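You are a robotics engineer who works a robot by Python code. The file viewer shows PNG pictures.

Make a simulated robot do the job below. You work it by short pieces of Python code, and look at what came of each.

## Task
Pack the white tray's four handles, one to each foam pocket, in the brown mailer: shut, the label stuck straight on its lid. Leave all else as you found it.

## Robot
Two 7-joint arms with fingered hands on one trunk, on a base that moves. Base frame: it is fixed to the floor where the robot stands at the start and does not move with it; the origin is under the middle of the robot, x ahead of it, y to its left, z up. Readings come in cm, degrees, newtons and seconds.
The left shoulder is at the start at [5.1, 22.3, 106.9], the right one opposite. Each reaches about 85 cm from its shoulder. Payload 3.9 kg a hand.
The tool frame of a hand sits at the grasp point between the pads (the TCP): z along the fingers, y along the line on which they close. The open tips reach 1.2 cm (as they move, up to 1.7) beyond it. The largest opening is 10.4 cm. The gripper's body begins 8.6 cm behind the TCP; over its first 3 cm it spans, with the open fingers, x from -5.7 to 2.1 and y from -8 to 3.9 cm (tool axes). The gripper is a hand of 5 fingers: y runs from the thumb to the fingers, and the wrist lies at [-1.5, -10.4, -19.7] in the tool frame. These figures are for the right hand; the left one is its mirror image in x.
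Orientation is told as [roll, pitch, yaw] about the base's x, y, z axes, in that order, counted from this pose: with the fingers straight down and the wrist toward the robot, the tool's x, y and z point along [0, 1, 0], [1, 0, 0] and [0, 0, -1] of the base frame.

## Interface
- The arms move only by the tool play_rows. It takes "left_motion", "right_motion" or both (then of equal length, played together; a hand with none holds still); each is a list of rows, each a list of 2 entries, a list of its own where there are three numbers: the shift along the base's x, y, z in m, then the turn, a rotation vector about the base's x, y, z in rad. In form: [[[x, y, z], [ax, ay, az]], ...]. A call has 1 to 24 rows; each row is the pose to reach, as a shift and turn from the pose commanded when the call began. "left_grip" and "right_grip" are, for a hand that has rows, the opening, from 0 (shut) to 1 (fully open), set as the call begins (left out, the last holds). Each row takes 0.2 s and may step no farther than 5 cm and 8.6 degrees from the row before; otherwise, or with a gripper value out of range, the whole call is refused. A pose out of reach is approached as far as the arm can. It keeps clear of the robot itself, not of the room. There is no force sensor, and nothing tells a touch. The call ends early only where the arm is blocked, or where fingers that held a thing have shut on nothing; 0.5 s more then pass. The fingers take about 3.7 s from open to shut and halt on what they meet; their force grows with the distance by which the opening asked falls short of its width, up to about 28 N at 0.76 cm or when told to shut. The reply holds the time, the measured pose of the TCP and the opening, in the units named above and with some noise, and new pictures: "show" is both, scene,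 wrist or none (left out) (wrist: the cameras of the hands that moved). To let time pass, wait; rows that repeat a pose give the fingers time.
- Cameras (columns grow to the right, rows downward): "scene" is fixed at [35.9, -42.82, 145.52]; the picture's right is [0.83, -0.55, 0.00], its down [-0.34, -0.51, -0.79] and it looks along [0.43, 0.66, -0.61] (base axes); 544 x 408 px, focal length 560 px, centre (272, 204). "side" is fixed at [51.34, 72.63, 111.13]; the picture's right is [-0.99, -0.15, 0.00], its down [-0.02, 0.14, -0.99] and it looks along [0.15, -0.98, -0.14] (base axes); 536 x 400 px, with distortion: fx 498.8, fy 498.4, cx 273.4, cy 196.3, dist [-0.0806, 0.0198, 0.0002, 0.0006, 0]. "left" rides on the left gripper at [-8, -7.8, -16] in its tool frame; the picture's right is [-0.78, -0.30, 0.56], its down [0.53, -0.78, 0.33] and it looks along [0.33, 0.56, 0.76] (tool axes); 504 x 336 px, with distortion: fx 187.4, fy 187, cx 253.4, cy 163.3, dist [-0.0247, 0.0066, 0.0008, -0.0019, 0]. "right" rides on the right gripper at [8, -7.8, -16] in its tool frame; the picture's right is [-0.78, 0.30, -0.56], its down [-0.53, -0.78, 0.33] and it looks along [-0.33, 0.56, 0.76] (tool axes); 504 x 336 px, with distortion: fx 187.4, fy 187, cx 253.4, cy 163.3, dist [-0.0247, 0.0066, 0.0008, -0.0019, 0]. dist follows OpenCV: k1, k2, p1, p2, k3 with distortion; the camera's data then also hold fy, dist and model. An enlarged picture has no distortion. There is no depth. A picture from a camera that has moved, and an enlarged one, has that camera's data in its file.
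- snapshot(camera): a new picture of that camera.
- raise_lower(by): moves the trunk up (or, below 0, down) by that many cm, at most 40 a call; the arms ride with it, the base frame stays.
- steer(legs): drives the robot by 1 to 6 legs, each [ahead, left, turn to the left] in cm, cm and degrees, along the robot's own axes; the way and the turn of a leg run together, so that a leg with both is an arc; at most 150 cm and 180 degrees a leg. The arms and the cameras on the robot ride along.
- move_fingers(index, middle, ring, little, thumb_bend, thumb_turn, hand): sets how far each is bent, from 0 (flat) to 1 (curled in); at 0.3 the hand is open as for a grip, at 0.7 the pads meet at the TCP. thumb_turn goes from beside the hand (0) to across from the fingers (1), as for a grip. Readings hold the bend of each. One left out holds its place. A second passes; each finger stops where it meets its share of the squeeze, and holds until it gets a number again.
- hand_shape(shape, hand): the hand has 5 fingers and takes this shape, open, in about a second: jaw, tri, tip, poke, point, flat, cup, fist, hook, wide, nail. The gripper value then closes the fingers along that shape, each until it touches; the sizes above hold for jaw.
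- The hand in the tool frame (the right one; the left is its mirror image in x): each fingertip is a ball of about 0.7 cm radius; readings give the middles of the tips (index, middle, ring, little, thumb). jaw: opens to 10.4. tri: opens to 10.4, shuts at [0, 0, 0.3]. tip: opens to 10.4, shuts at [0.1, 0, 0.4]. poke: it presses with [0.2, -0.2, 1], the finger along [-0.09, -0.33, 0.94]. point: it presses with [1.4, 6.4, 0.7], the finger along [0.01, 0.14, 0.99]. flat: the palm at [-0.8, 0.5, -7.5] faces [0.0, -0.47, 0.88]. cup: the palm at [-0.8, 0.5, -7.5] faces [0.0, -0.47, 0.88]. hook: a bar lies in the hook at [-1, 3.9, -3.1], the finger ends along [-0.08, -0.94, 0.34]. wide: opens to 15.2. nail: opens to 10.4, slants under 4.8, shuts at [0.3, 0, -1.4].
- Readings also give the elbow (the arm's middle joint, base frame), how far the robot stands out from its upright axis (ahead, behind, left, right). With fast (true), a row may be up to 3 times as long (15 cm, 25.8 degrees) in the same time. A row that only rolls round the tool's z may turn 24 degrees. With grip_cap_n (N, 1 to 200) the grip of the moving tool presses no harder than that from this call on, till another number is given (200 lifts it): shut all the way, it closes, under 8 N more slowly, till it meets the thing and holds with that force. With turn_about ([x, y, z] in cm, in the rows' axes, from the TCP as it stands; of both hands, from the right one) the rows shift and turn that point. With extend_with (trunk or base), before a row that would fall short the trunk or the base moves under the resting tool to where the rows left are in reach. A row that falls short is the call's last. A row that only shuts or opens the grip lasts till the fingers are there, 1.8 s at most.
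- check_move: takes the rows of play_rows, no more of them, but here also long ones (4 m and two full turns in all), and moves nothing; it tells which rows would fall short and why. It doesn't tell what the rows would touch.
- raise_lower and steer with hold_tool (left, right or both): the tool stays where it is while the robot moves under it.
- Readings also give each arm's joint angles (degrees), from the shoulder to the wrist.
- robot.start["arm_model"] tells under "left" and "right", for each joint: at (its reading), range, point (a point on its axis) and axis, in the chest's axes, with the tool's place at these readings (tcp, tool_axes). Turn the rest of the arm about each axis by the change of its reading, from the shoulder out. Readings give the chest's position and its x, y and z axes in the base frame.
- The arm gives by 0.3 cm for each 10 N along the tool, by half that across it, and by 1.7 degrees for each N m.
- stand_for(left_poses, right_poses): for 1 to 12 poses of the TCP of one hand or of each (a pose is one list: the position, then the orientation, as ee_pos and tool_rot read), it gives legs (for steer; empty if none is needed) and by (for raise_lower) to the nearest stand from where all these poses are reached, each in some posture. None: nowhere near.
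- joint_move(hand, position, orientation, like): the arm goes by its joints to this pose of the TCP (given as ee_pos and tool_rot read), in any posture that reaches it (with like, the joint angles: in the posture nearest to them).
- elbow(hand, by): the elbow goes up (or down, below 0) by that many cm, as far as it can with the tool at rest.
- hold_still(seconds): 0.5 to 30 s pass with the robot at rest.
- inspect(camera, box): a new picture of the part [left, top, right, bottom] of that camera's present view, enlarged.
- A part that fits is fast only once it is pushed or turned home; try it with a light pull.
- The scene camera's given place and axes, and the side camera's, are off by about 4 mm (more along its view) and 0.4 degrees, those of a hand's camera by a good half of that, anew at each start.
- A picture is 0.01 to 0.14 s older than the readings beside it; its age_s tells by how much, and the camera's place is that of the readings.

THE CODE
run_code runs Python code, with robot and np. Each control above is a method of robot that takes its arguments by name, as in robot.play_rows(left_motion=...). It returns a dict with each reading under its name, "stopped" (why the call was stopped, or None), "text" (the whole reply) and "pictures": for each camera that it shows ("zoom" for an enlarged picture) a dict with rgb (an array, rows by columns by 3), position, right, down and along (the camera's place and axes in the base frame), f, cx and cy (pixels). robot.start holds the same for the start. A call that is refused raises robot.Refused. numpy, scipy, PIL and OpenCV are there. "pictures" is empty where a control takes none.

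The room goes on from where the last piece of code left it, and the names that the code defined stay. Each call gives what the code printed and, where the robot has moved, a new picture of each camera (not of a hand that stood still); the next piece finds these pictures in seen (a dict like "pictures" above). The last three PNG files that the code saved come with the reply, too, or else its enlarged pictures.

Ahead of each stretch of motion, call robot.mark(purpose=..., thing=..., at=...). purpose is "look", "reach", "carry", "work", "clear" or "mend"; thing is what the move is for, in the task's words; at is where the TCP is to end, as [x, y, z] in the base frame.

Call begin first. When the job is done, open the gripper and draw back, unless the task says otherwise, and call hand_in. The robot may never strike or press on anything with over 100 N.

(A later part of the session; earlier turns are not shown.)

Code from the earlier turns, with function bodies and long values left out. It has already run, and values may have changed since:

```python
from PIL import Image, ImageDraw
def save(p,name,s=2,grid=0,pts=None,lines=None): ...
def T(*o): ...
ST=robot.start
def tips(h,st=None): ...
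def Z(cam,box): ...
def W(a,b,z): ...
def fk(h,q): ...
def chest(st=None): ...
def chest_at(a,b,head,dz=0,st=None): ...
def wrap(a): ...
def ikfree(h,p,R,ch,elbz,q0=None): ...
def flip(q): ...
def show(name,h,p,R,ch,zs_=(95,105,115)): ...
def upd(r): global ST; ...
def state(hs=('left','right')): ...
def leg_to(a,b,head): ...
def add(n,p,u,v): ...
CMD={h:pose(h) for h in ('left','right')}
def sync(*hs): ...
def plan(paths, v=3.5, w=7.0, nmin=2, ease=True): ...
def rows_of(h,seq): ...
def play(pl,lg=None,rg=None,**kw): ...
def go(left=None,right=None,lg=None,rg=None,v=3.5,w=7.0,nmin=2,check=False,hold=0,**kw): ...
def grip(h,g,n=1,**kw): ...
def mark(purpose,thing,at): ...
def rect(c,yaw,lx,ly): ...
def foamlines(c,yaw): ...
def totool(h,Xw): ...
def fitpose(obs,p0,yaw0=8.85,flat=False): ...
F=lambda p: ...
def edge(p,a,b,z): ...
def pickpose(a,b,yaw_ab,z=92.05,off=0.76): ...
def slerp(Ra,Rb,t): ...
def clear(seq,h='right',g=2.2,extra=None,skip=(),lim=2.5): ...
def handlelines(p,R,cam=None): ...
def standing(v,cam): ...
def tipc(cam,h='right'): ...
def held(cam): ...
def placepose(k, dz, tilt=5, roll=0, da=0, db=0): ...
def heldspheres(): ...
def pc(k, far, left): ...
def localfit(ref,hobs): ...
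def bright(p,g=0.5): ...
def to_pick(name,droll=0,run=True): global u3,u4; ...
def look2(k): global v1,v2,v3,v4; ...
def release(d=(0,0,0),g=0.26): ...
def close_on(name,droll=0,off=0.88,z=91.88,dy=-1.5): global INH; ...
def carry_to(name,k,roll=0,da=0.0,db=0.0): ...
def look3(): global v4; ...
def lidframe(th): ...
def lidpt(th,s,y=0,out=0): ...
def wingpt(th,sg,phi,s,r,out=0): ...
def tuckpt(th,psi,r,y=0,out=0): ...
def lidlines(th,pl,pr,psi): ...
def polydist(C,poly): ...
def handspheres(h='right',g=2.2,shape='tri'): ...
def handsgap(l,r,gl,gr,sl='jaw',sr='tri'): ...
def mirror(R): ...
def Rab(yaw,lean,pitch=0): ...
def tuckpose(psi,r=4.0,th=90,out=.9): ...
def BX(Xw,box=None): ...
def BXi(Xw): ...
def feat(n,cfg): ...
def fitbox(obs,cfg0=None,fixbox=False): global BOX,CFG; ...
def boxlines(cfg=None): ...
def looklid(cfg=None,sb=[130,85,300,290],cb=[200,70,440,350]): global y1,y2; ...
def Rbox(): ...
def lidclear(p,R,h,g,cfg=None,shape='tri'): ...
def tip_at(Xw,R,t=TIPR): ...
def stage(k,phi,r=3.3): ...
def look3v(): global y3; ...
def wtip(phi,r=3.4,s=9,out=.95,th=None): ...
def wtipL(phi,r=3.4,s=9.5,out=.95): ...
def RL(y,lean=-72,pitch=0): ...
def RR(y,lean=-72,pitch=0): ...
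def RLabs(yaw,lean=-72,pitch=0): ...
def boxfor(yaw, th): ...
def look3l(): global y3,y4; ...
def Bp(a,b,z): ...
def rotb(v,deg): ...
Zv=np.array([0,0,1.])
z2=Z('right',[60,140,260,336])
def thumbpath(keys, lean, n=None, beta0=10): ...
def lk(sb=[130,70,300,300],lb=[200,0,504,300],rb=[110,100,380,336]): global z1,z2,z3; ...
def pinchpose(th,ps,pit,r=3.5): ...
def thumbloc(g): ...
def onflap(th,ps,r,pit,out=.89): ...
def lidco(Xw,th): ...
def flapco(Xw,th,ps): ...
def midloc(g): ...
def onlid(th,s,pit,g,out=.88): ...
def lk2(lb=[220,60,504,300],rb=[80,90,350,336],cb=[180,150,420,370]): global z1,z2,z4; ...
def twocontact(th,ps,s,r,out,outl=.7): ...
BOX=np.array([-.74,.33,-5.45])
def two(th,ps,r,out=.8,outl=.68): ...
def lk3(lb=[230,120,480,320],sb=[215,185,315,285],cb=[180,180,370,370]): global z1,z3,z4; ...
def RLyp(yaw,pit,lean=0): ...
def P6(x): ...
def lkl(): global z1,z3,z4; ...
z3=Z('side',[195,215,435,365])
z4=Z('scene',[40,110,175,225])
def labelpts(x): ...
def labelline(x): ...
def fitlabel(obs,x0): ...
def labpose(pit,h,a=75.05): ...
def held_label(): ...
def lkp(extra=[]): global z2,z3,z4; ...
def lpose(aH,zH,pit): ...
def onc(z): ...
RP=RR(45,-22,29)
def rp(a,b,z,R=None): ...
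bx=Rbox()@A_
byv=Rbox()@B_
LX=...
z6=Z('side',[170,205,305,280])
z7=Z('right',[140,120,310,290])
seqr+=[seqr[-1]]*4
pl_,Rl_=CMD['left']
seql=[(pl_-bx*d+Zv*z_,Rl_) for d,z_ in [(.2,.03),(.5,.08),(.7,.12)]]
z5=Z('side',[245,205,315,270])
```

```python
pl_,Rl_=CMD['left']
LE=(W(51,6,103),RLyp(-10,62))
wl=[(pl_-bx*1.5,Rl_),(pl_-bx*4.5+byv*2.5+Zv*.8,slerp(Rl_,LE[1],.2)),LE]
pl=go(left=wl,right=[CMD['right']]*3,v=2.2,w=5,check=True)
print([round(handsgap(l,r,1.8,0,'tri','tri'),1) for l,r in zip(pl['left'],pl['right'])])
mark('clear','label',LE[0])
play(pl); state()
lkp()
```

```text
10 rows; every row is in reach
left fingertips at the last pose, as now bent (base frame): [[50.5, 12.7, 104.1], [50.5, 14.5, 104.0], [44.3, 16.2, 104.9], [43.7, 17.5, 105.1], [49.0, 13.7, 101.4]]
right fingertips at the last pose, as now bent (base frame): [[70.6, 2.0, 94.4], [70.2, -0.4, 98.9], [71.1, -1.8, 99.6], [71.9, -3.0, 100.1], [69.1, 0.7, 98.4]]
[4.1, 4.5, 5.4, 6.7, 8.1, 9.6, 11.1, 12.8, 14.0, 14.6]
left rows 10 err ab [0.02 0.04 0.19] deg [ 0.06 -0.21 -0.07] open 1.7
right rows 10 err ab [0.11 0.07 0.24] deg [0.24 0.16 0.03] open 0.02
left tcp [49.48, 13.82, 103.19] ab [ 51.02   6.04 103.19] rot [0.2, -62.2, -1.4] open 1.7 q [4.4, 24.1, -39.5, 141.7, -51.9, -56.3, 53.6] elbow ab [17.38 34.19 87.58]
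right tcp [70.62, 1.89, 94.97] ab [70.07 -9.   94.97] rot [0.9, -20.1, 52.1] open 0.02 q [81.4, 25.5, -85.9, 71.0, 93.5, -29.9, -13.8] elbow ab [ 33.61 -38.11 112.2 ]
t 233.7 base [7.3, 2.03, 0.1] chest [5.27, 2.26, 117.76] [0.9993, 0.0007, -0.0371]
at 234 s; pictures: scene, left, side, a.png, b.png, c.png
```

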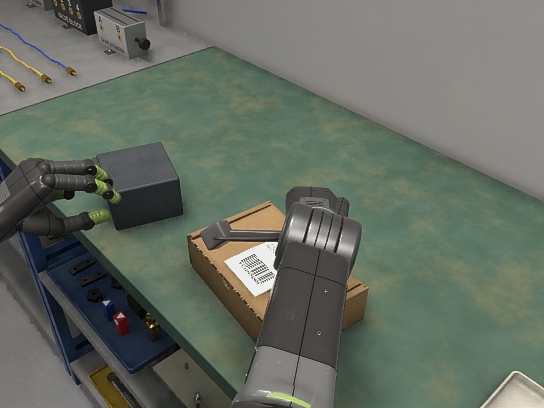

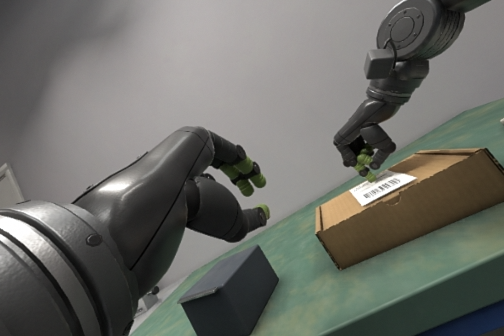

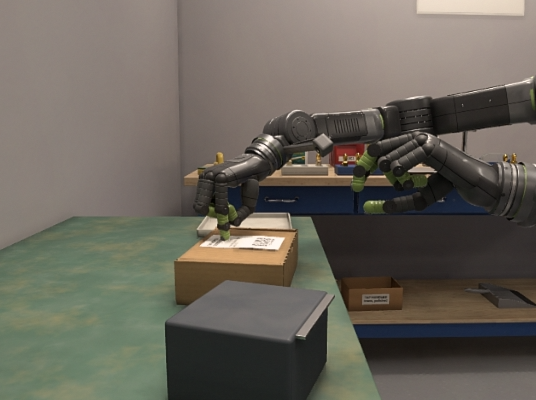

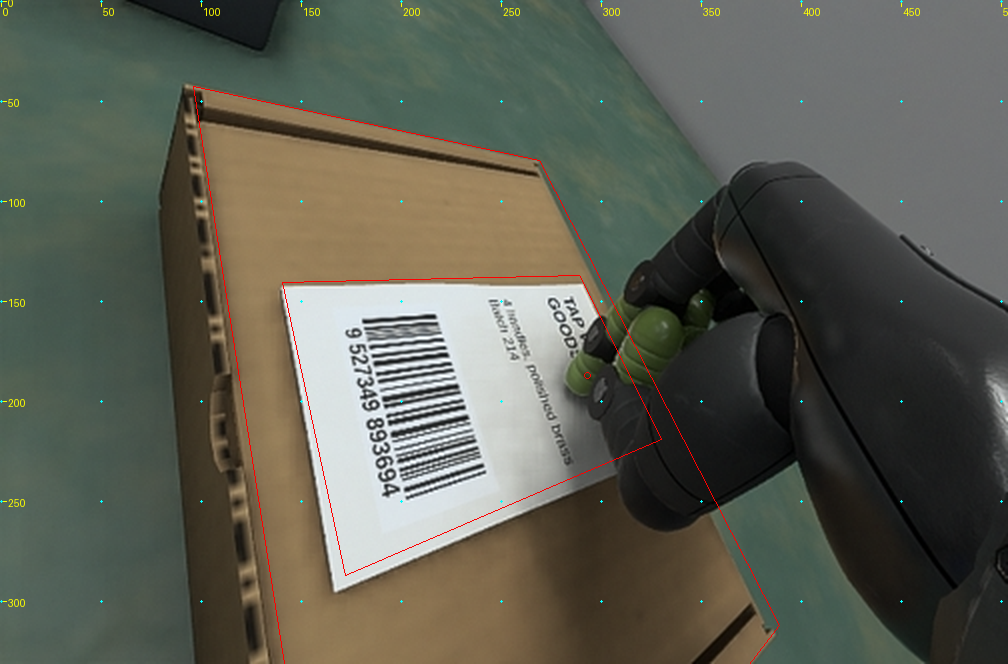

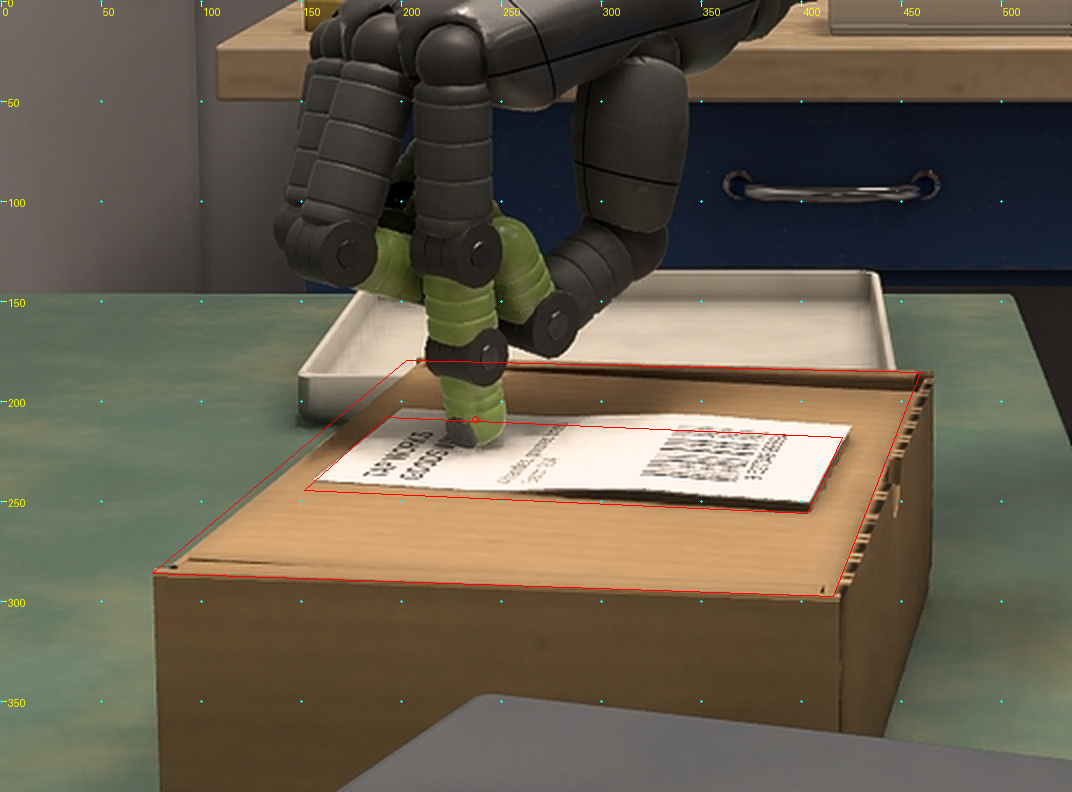

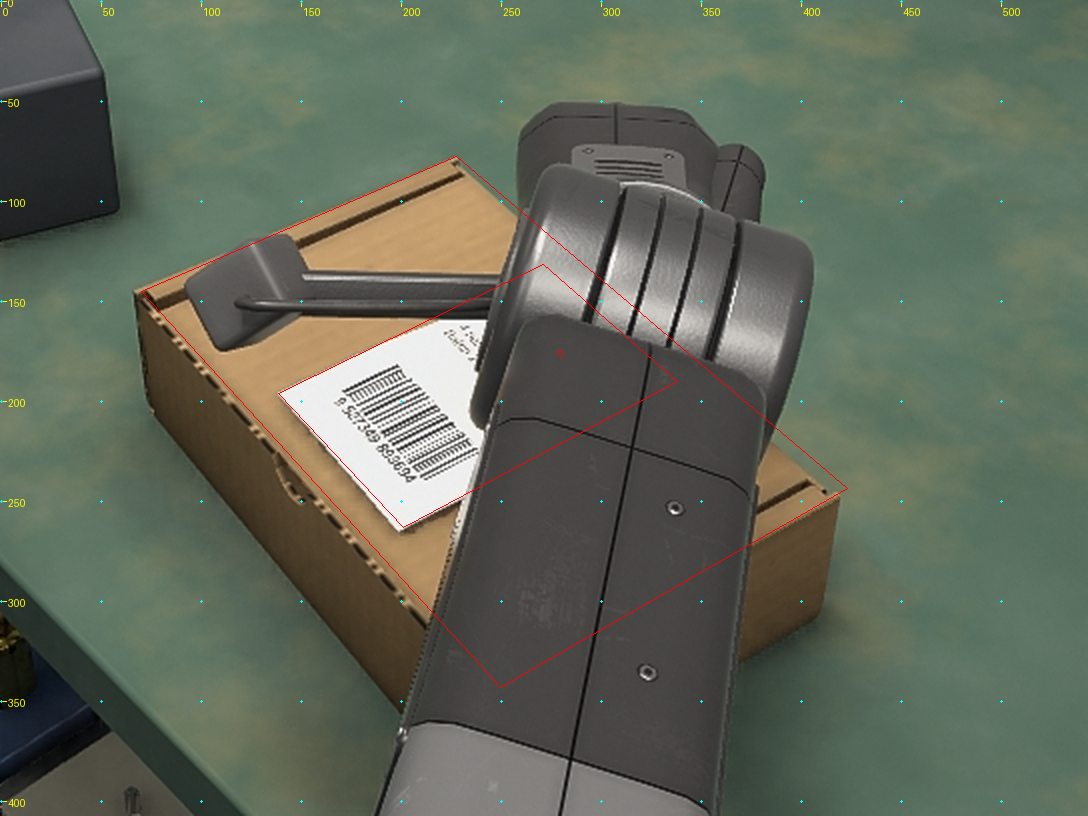

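```python
fitbox([('FLt',z3,839,600),('BLt',z3,153,571),('FRt',z3,932,372),('BLt',z4,454,158),('BRt',z4,838,494),('FLt',z4,135,292),('FLt',z2,185,86),('BLt',z2,539,161)])
RP2=RR(45,-10,42)
def zc(a): return np.interp(a,[63,69.3,75],[94.2,94.36,94.5])
def dab(a,b,prev,R=RP2,Rp=None):
    Rp=R if Rp is None else Rp
    a0,b0=prev; n=max(2,int(np.ceil(np.hypot(a-a0,b-b0)/1.9))); s=[rp(a0,b0,95.15,Rp)]
    for k in range(1,n+1):
        f=(1-np.cos(np.pi*(k+.3)/(n+.8)))/2; s.append(rp(a0+(a-a0)*f,b0+(b-b0)*f,95.45+.6*np.sin(np.pi*(k+.3)/(n+.8)),slerp(Rp,R,min(1,k/n))))
    return s+[rp(a,b,94.95,R),rp(a,b,zc(a)+.12,R),rp(a,b,zc(a),R),rp(a,b,zc(a),R)]
seqr=dab(69.3,-8.7,(73.4,-8.6),Rp=RP)+dab(65.5,-8.7,(69.3,-8.7))
print(len(seqr),min(handsgap(CMD['left'],r,1.8,0,'tri','tri') for r in seqr)); print(robot.check_move(right_motion=rows_of('right',seqr))['text'][:120])
mark('work','label',seqr[-1][0])
play({'right':seqr}); state(('right',)); print(BXi(tips('right')[0]),ST['right_fingertips'][0])
lkp()
```

```text
box [-3.15  0.6  -7.44] cfg [ 0. 88. 89. 90.] res [0.03 0.12 0.05 0.02 0.06 0.06 0.12 0.08]
15 9.727444753252563
every row is in reach
right fingertips at the last pose, as now bent (base frame): [[61.6, 1.0, 93.9], [60.3, 0.0, 98.4]
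right rows 15 err ab [-0.16 -0.08  0.33] deg [0.35 0.13 0.19] open 0.02
right tcp [62.28, 1.49, 94.81] ab [61.77 -8.11 94.81] rot [-22.1, -28.4, 54.8] open 0.02 q [66.4, 35.2, -78.8, 107.0, 16.2, -40.3, 37.6] elbow ab [ 28.48 -42.32 105.75]
t 237.2 base [7.3, 2.03, 0.1] chest [5.2, 2.06, 117.79] [0.9993, 0.0006, -0.0366]
[65.11 -9.07 94.54] [0.15, 0.09, 0.32]
at 237 s; pictures: scene, right, side, a.png, b.png, c.png
```

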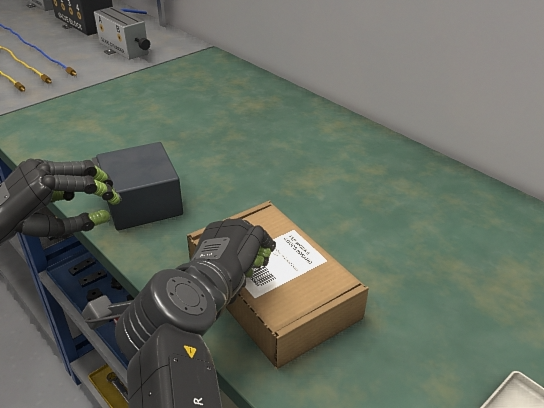

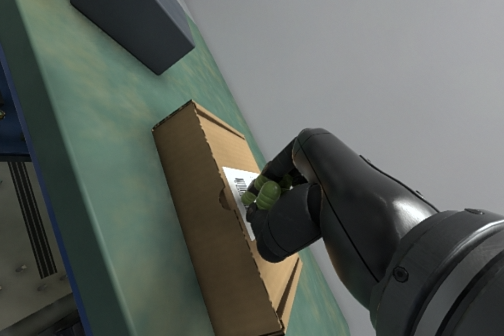

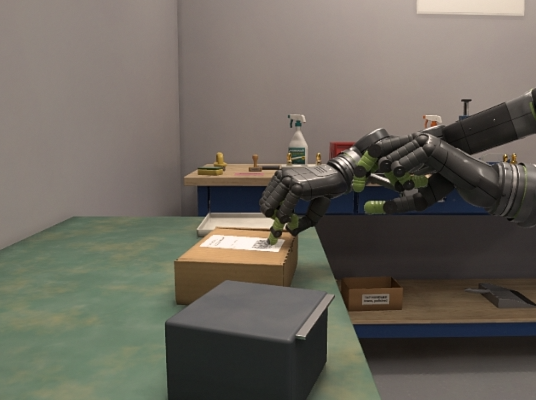

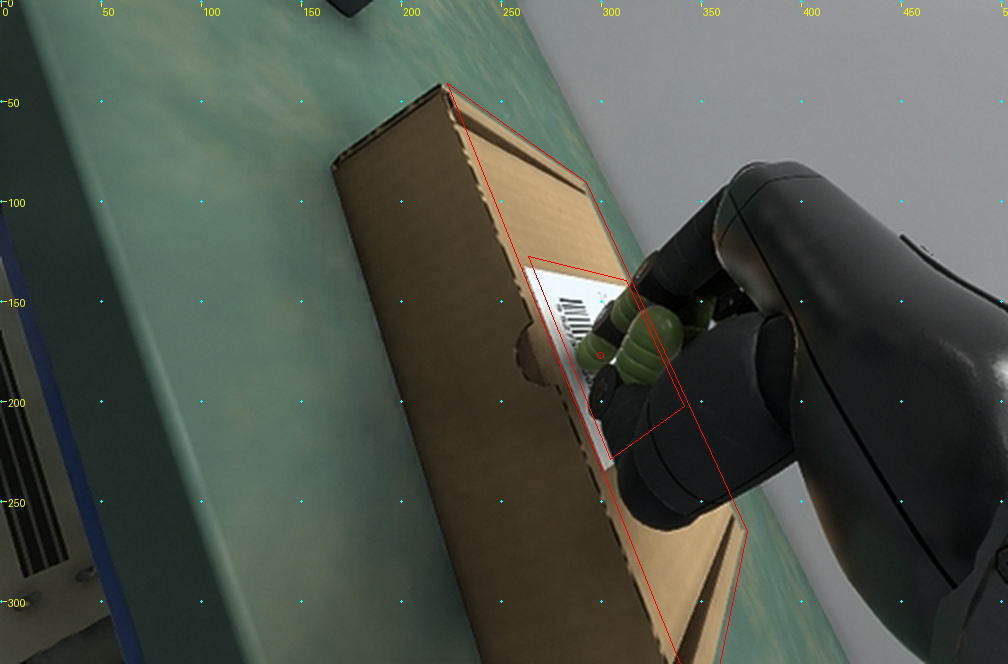

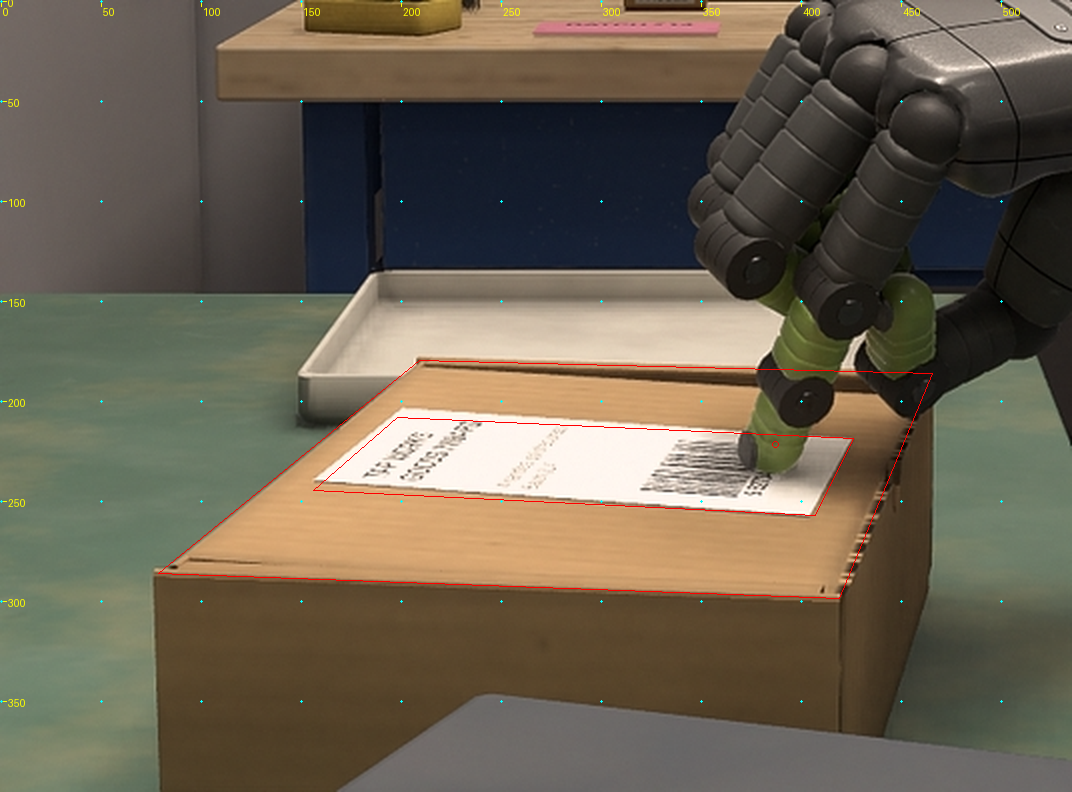

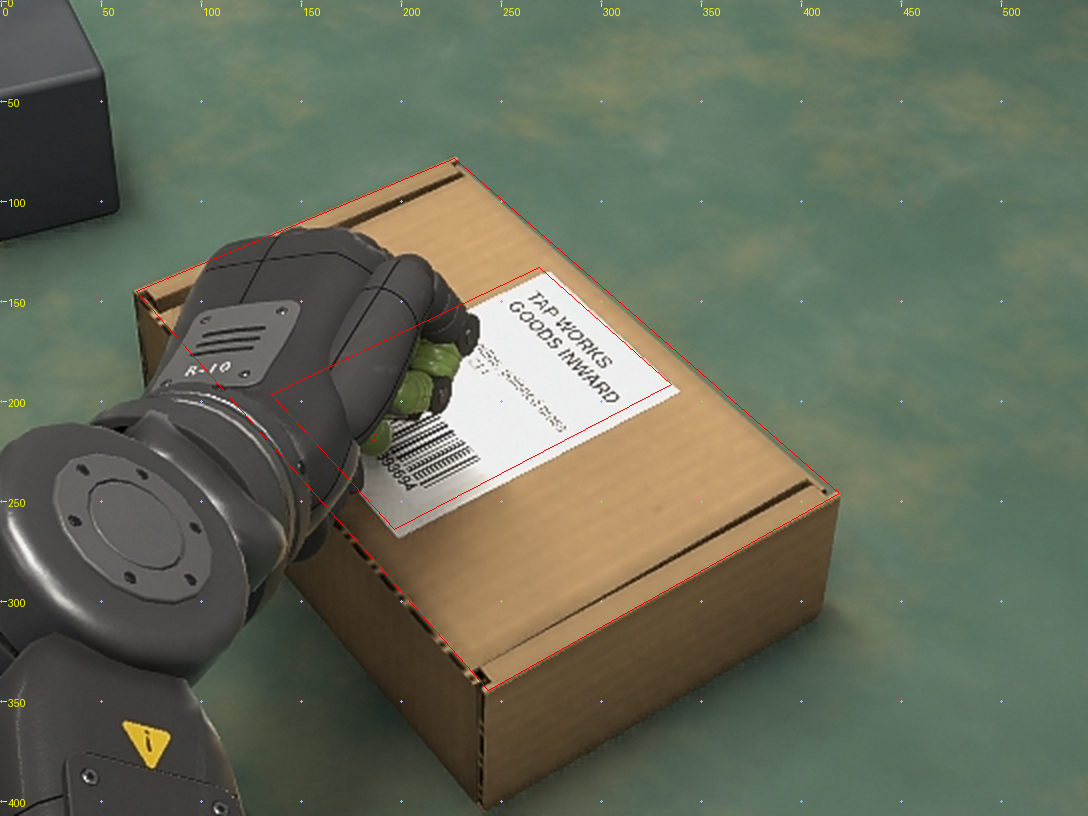

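```python
pts_=[(65.4,-10.9),(69.7,-10.9),(73.9,-10.9),(73.9,-6.3),(69.7,-6.3),(65.4,-6.3)]
prev=(65.5,-8.7); S_=[]
for q_ in pts_: S_.append(dab(*q_,prev)); prev=q_
print([len(s) for s in S_],min(handsgap(CMD['left'],r,1.8,0,'tri','tri') for s in S_ for r in s))
mark('work','label',S_[-1][-1][0])
play({'right':S_[0]+S_[1]+S_[2]}); print(BXi(tips('right')[0]),ST['right_fingertips'][0])
play({'right':S_[3]+S_[4]+S_[5]}); print(BXi(tips('right')[0]),ST['right_fingertips'][0])
lkp()
```

```text
[7, 8, 8, 8, 8, 8] 7.937582278324902
right rows 23 err ab [ 0.07 -0.01  0.22] deg [0.35 0.13 0.19] open 0.02
[ 73.88 -10.86  94.7 ] [0.25, 0.41, 0.4]
right rows 24 err ab [-0.05  0.13  0.19] deg [ 0.17 -0.06  0.15] open 0.02
[64.99 -6.53 94.34] [0.18, -0.05, 0.3]
at 247 s; pictures: scene, right, side, a.png, b.png, c.png
```

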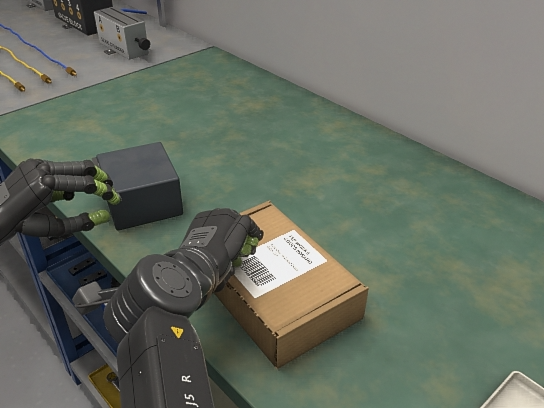

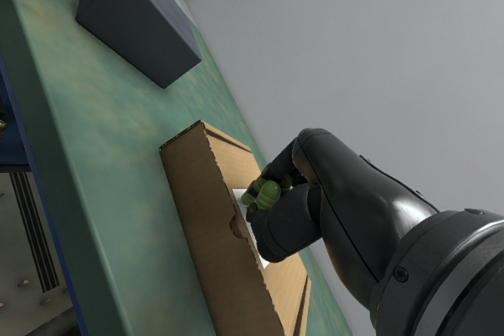

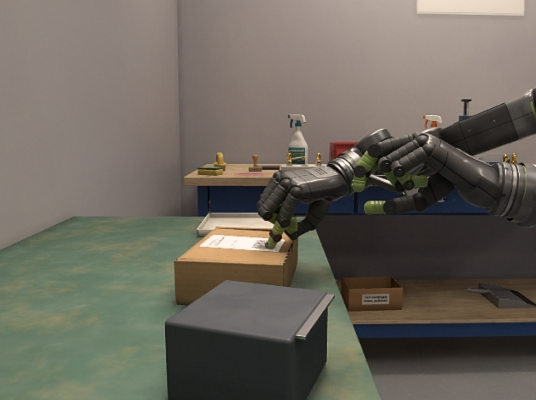

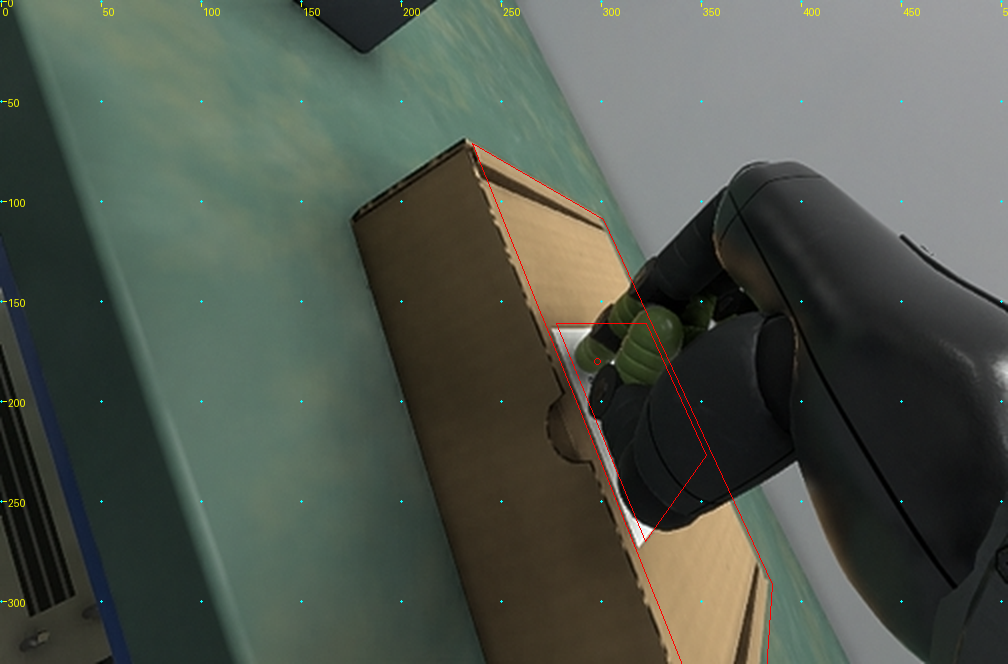

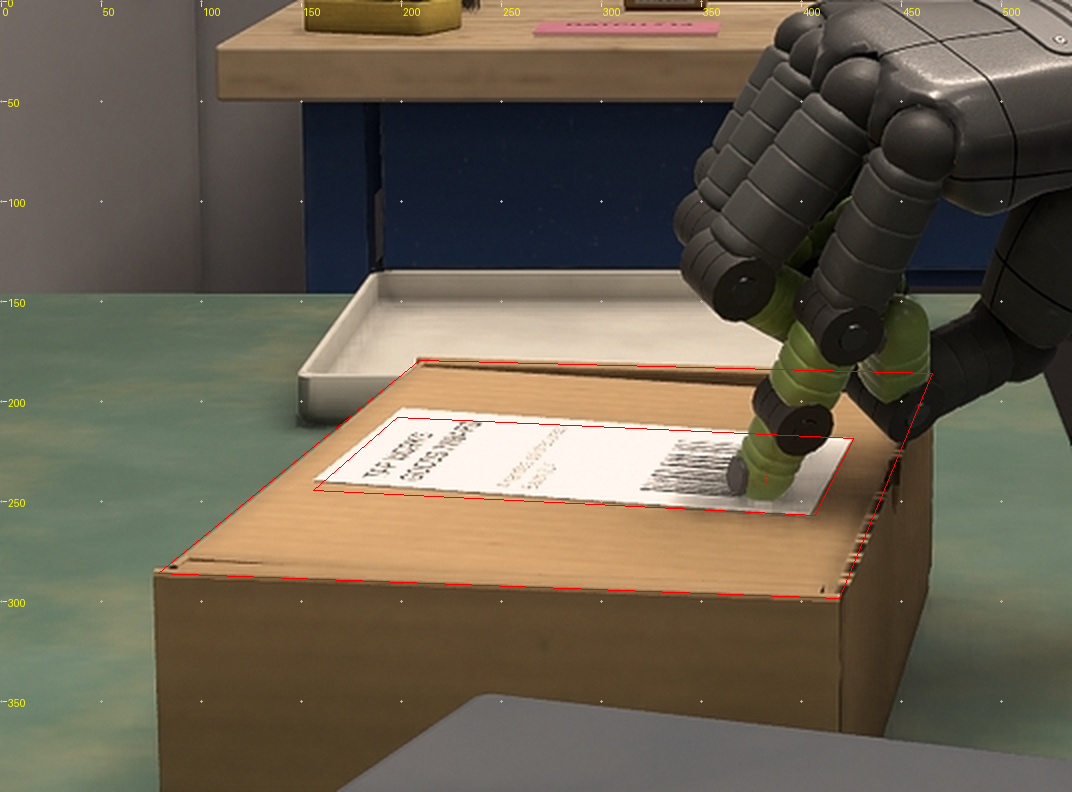

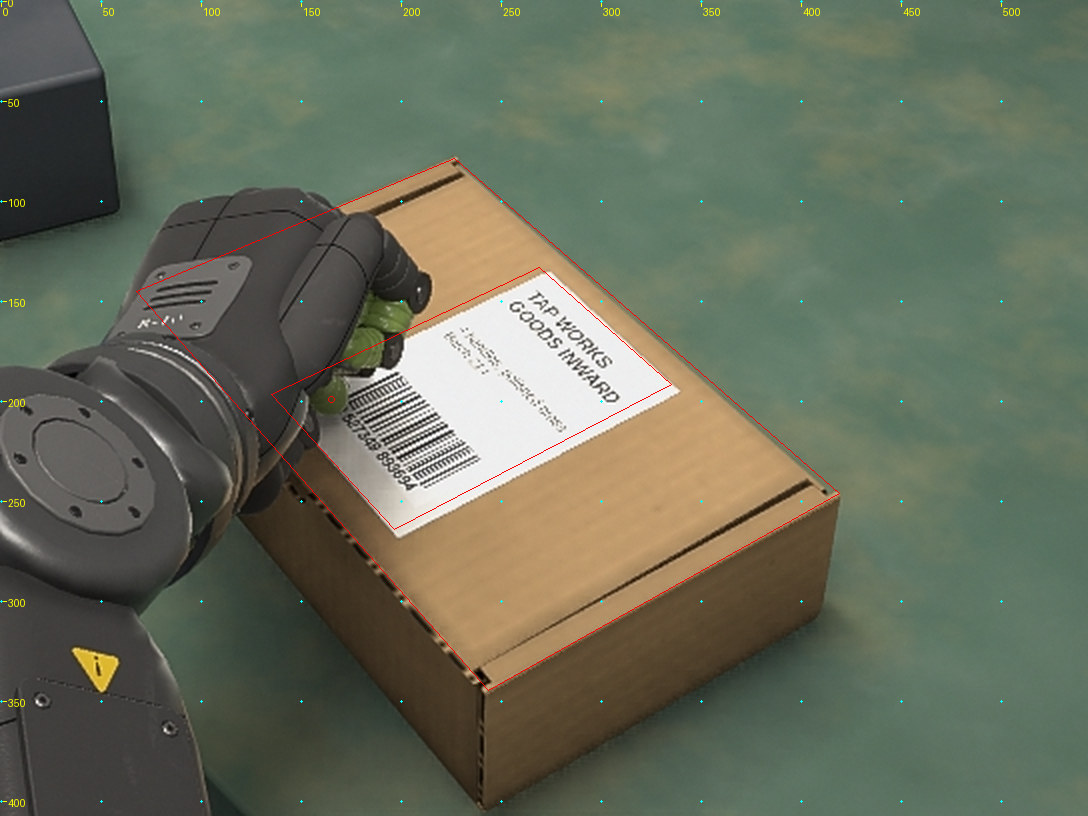

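```python
pr,Rr=CMD['right']
RE=(W(52,-34,107),Rab(15,-10,35))
wr=[(pr+Zv*1.5,Rr),(pr+W(-1.5,-5,6),slerp(Rr,RE[1],.2)),RE]
pl=go(right=wr,left=[CMD['left']]*3,v=3.0,w=6,check=True)
mark('clear','brown mailer',RE[0])
play(pl,lg=1.0)
upd(robot.hand_shape(shape='jaw',hand='right')); state()
y1=Z('side',[160,205,320,320]); save(y1,'a.png',2,50)
y2=Z('scene',[175,190,385,375]); save(y2,'b.png',2,50)
y3=Z('side',[195,222,295,267]); save(y3,'c.png',2,50)
```

```text
13 rows; every row is in reach
left fingertips at the last pose, as now bent (base frame): [[50.5, 12.7, 104.1], [50.5, 14.5, 104.0], [44.3, 16.2, 104.9], [43.7, 17.5, 105.1], [49.0, 13.7, 101.4]]
right fingertips at the last pose, as now bent (base frame): [[56.8, -25.4, 106.7], [54.5, -27.8, 110.6], [54.6, -29.5, 111.1], [54.7, -30.9, 111.6], [54.1, -26.3, 110.1]]
left rows 13 err ab [ 0.01 -0.09  0.09] deg [ 0.1  -0.22 -0.08] open 9.68
right rows 13 err ab [ 0.11 -0.05 -0.07] deg [ 0.07 -0.03  0.18] open 0.02
left tcp [49.48, 13.7, 103.12] ab [ 51.     5.92 103.12] rot [0.3, -62.2, -1.5] open 9.68 q [4.6, 24.0, -39.4, 141.4, -51.9, -56.1, 53.8] elbow ab [17.67 34.52 87.11]
right tcp [56.71, -25.63, 106.94] ab [ 52.09 -34.05 106.94] rot [-0.2, -33.7, 27.1] open 9.5 q [73.5, 83.6, -70.2, 121.5, 63.5, -23.9, 26.9] elbow ab [  6.37 -53.9  116.66]
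t 252.2 base [7.3, 2.03, 0.1] chest [5.18, 1.92, 117.75] [0.9993, 0.0007, -0.037]
at 254 s; pictures: scene, right, left, side, a.png, b.png, c.png
```

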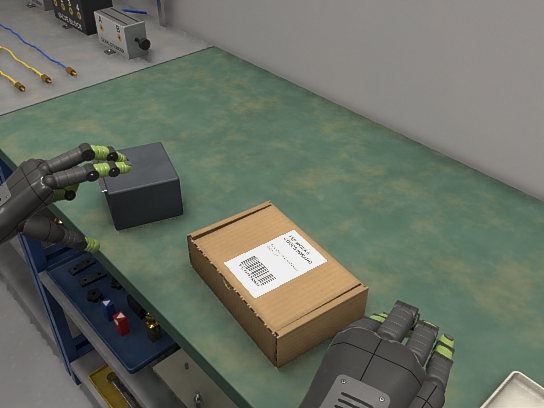

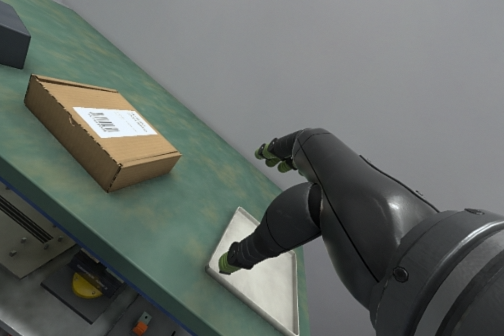

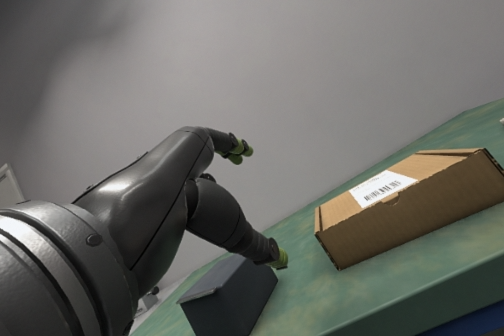

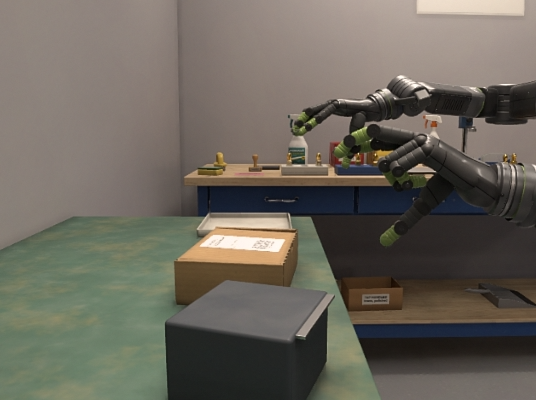

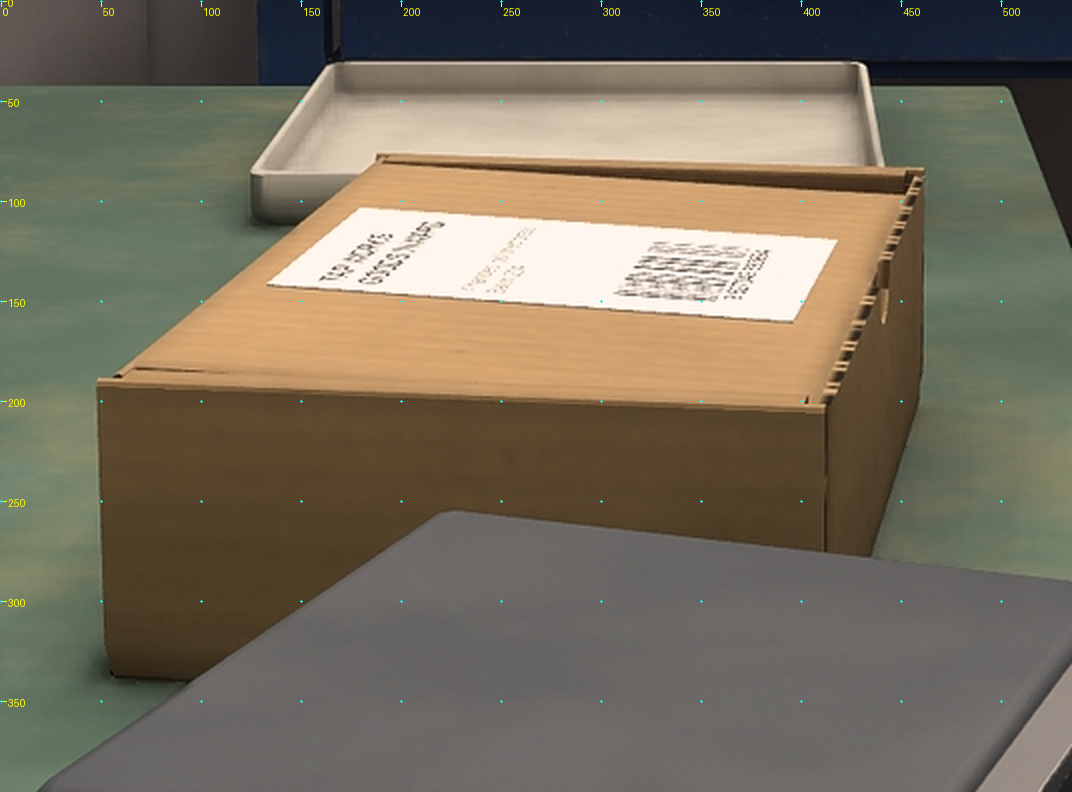

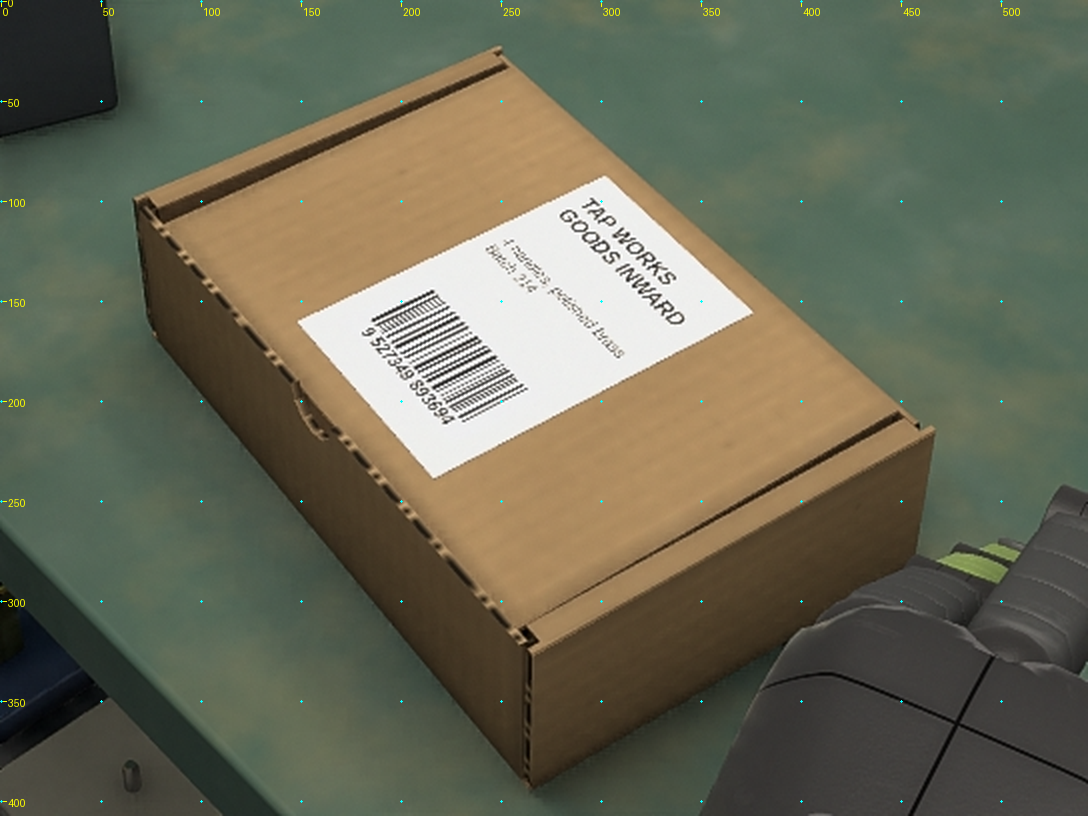

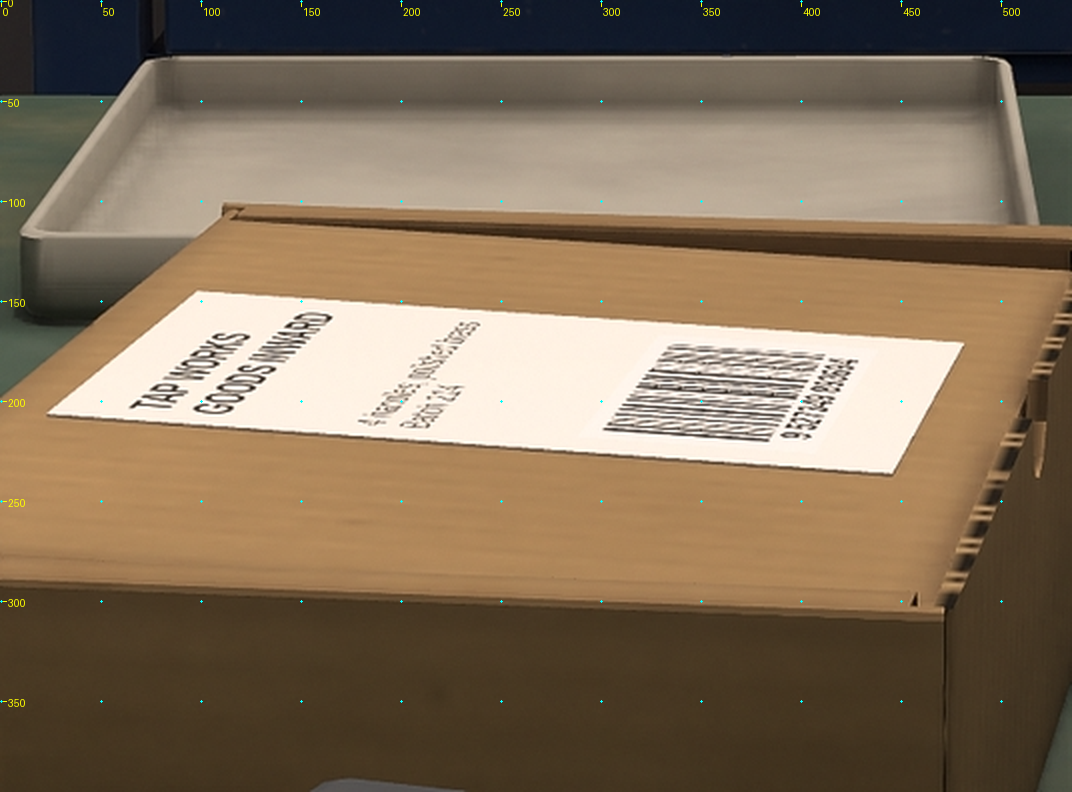

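```python
fitbox([('FLt',y1,825,410),('FRt',y1,923,170),('BLt',y1,97,381),('BRt',y1,378,155),('FLt',y2,135,200),('FRt',y2,531,654),('BLt',y2,498,46),('BRt',y2,934,430)])
Cn=[BXi(T(a,b)[0]) for a,b in [((y1,266,285),(y2,605,176)),((y1,360,208),(y2,754,312)),((y1,838,240),(y2,435,478)),((y1,794,321),(y2,298,322))]]
print(np.round(Cn,2)); print('skew',[round(float(np.degrees(np.arctan2(*(Cn[i]-Cn[j])[[1,0]]))),2) for i,j in ((0,3),(1,2),(0,1),(3,2))])
rows_=[]
for c in ('scene','side'):
    a_=np.array(robot.start['pictures'][c]['rgb'])[:400,:536]; b_=np.array(robot.snapshot(camera=c)['pictures'][c]['rgb'])[:400,:536]; rows_.append(np.hstack([a_,b_]))
Image.fromarray(np.vstack(rows_).astype(np.uint8)).save('a.png')
```

```text
box [-3.16  0.61 -7.56] cfg [ 0. 88. 89. 90.] res [0.02 0.07 0.1  0.08 0.09 0.12 0.04 0.05]
[[ 75.16  -5.33  94.22]
 [ 75.07 -12.94  94.24]
 [ 63.69 -12.78  93.86]
 [ 63.78  -5.19  93.87]]
skew [-0.7, -0.83, 89.28, 89.33]
at 256 s; pictures: a.png
```

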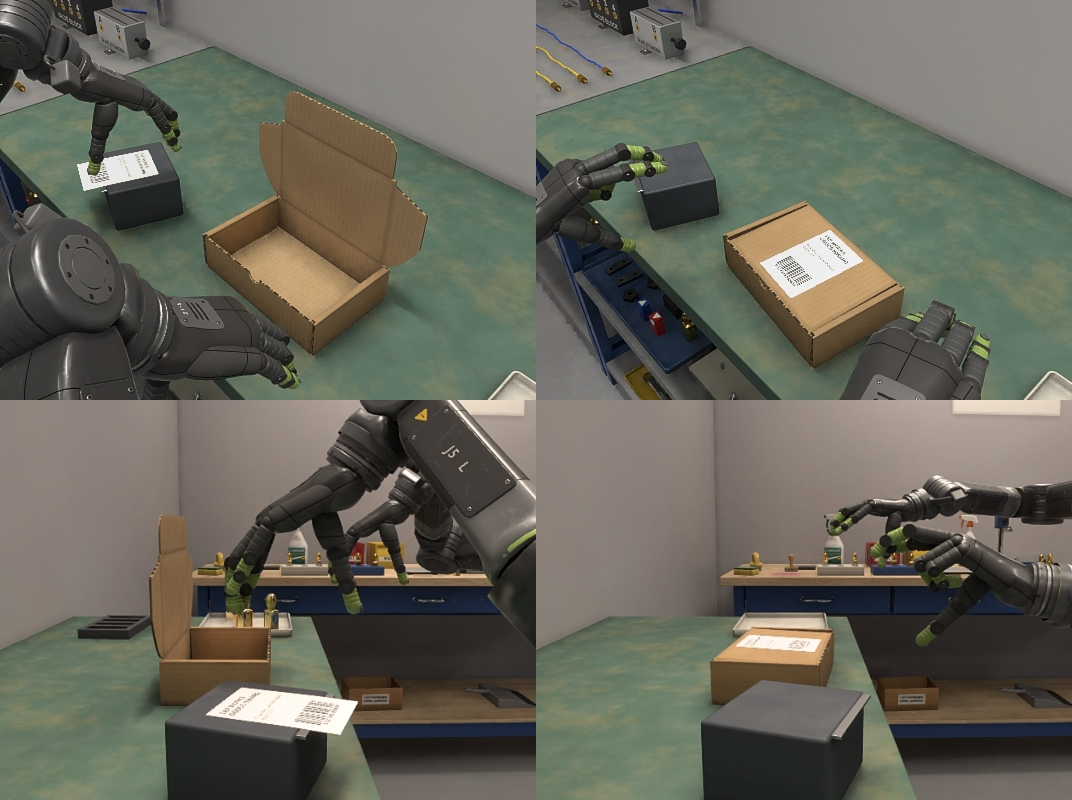

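Request:
hand_in()

```text
Handed in.
```

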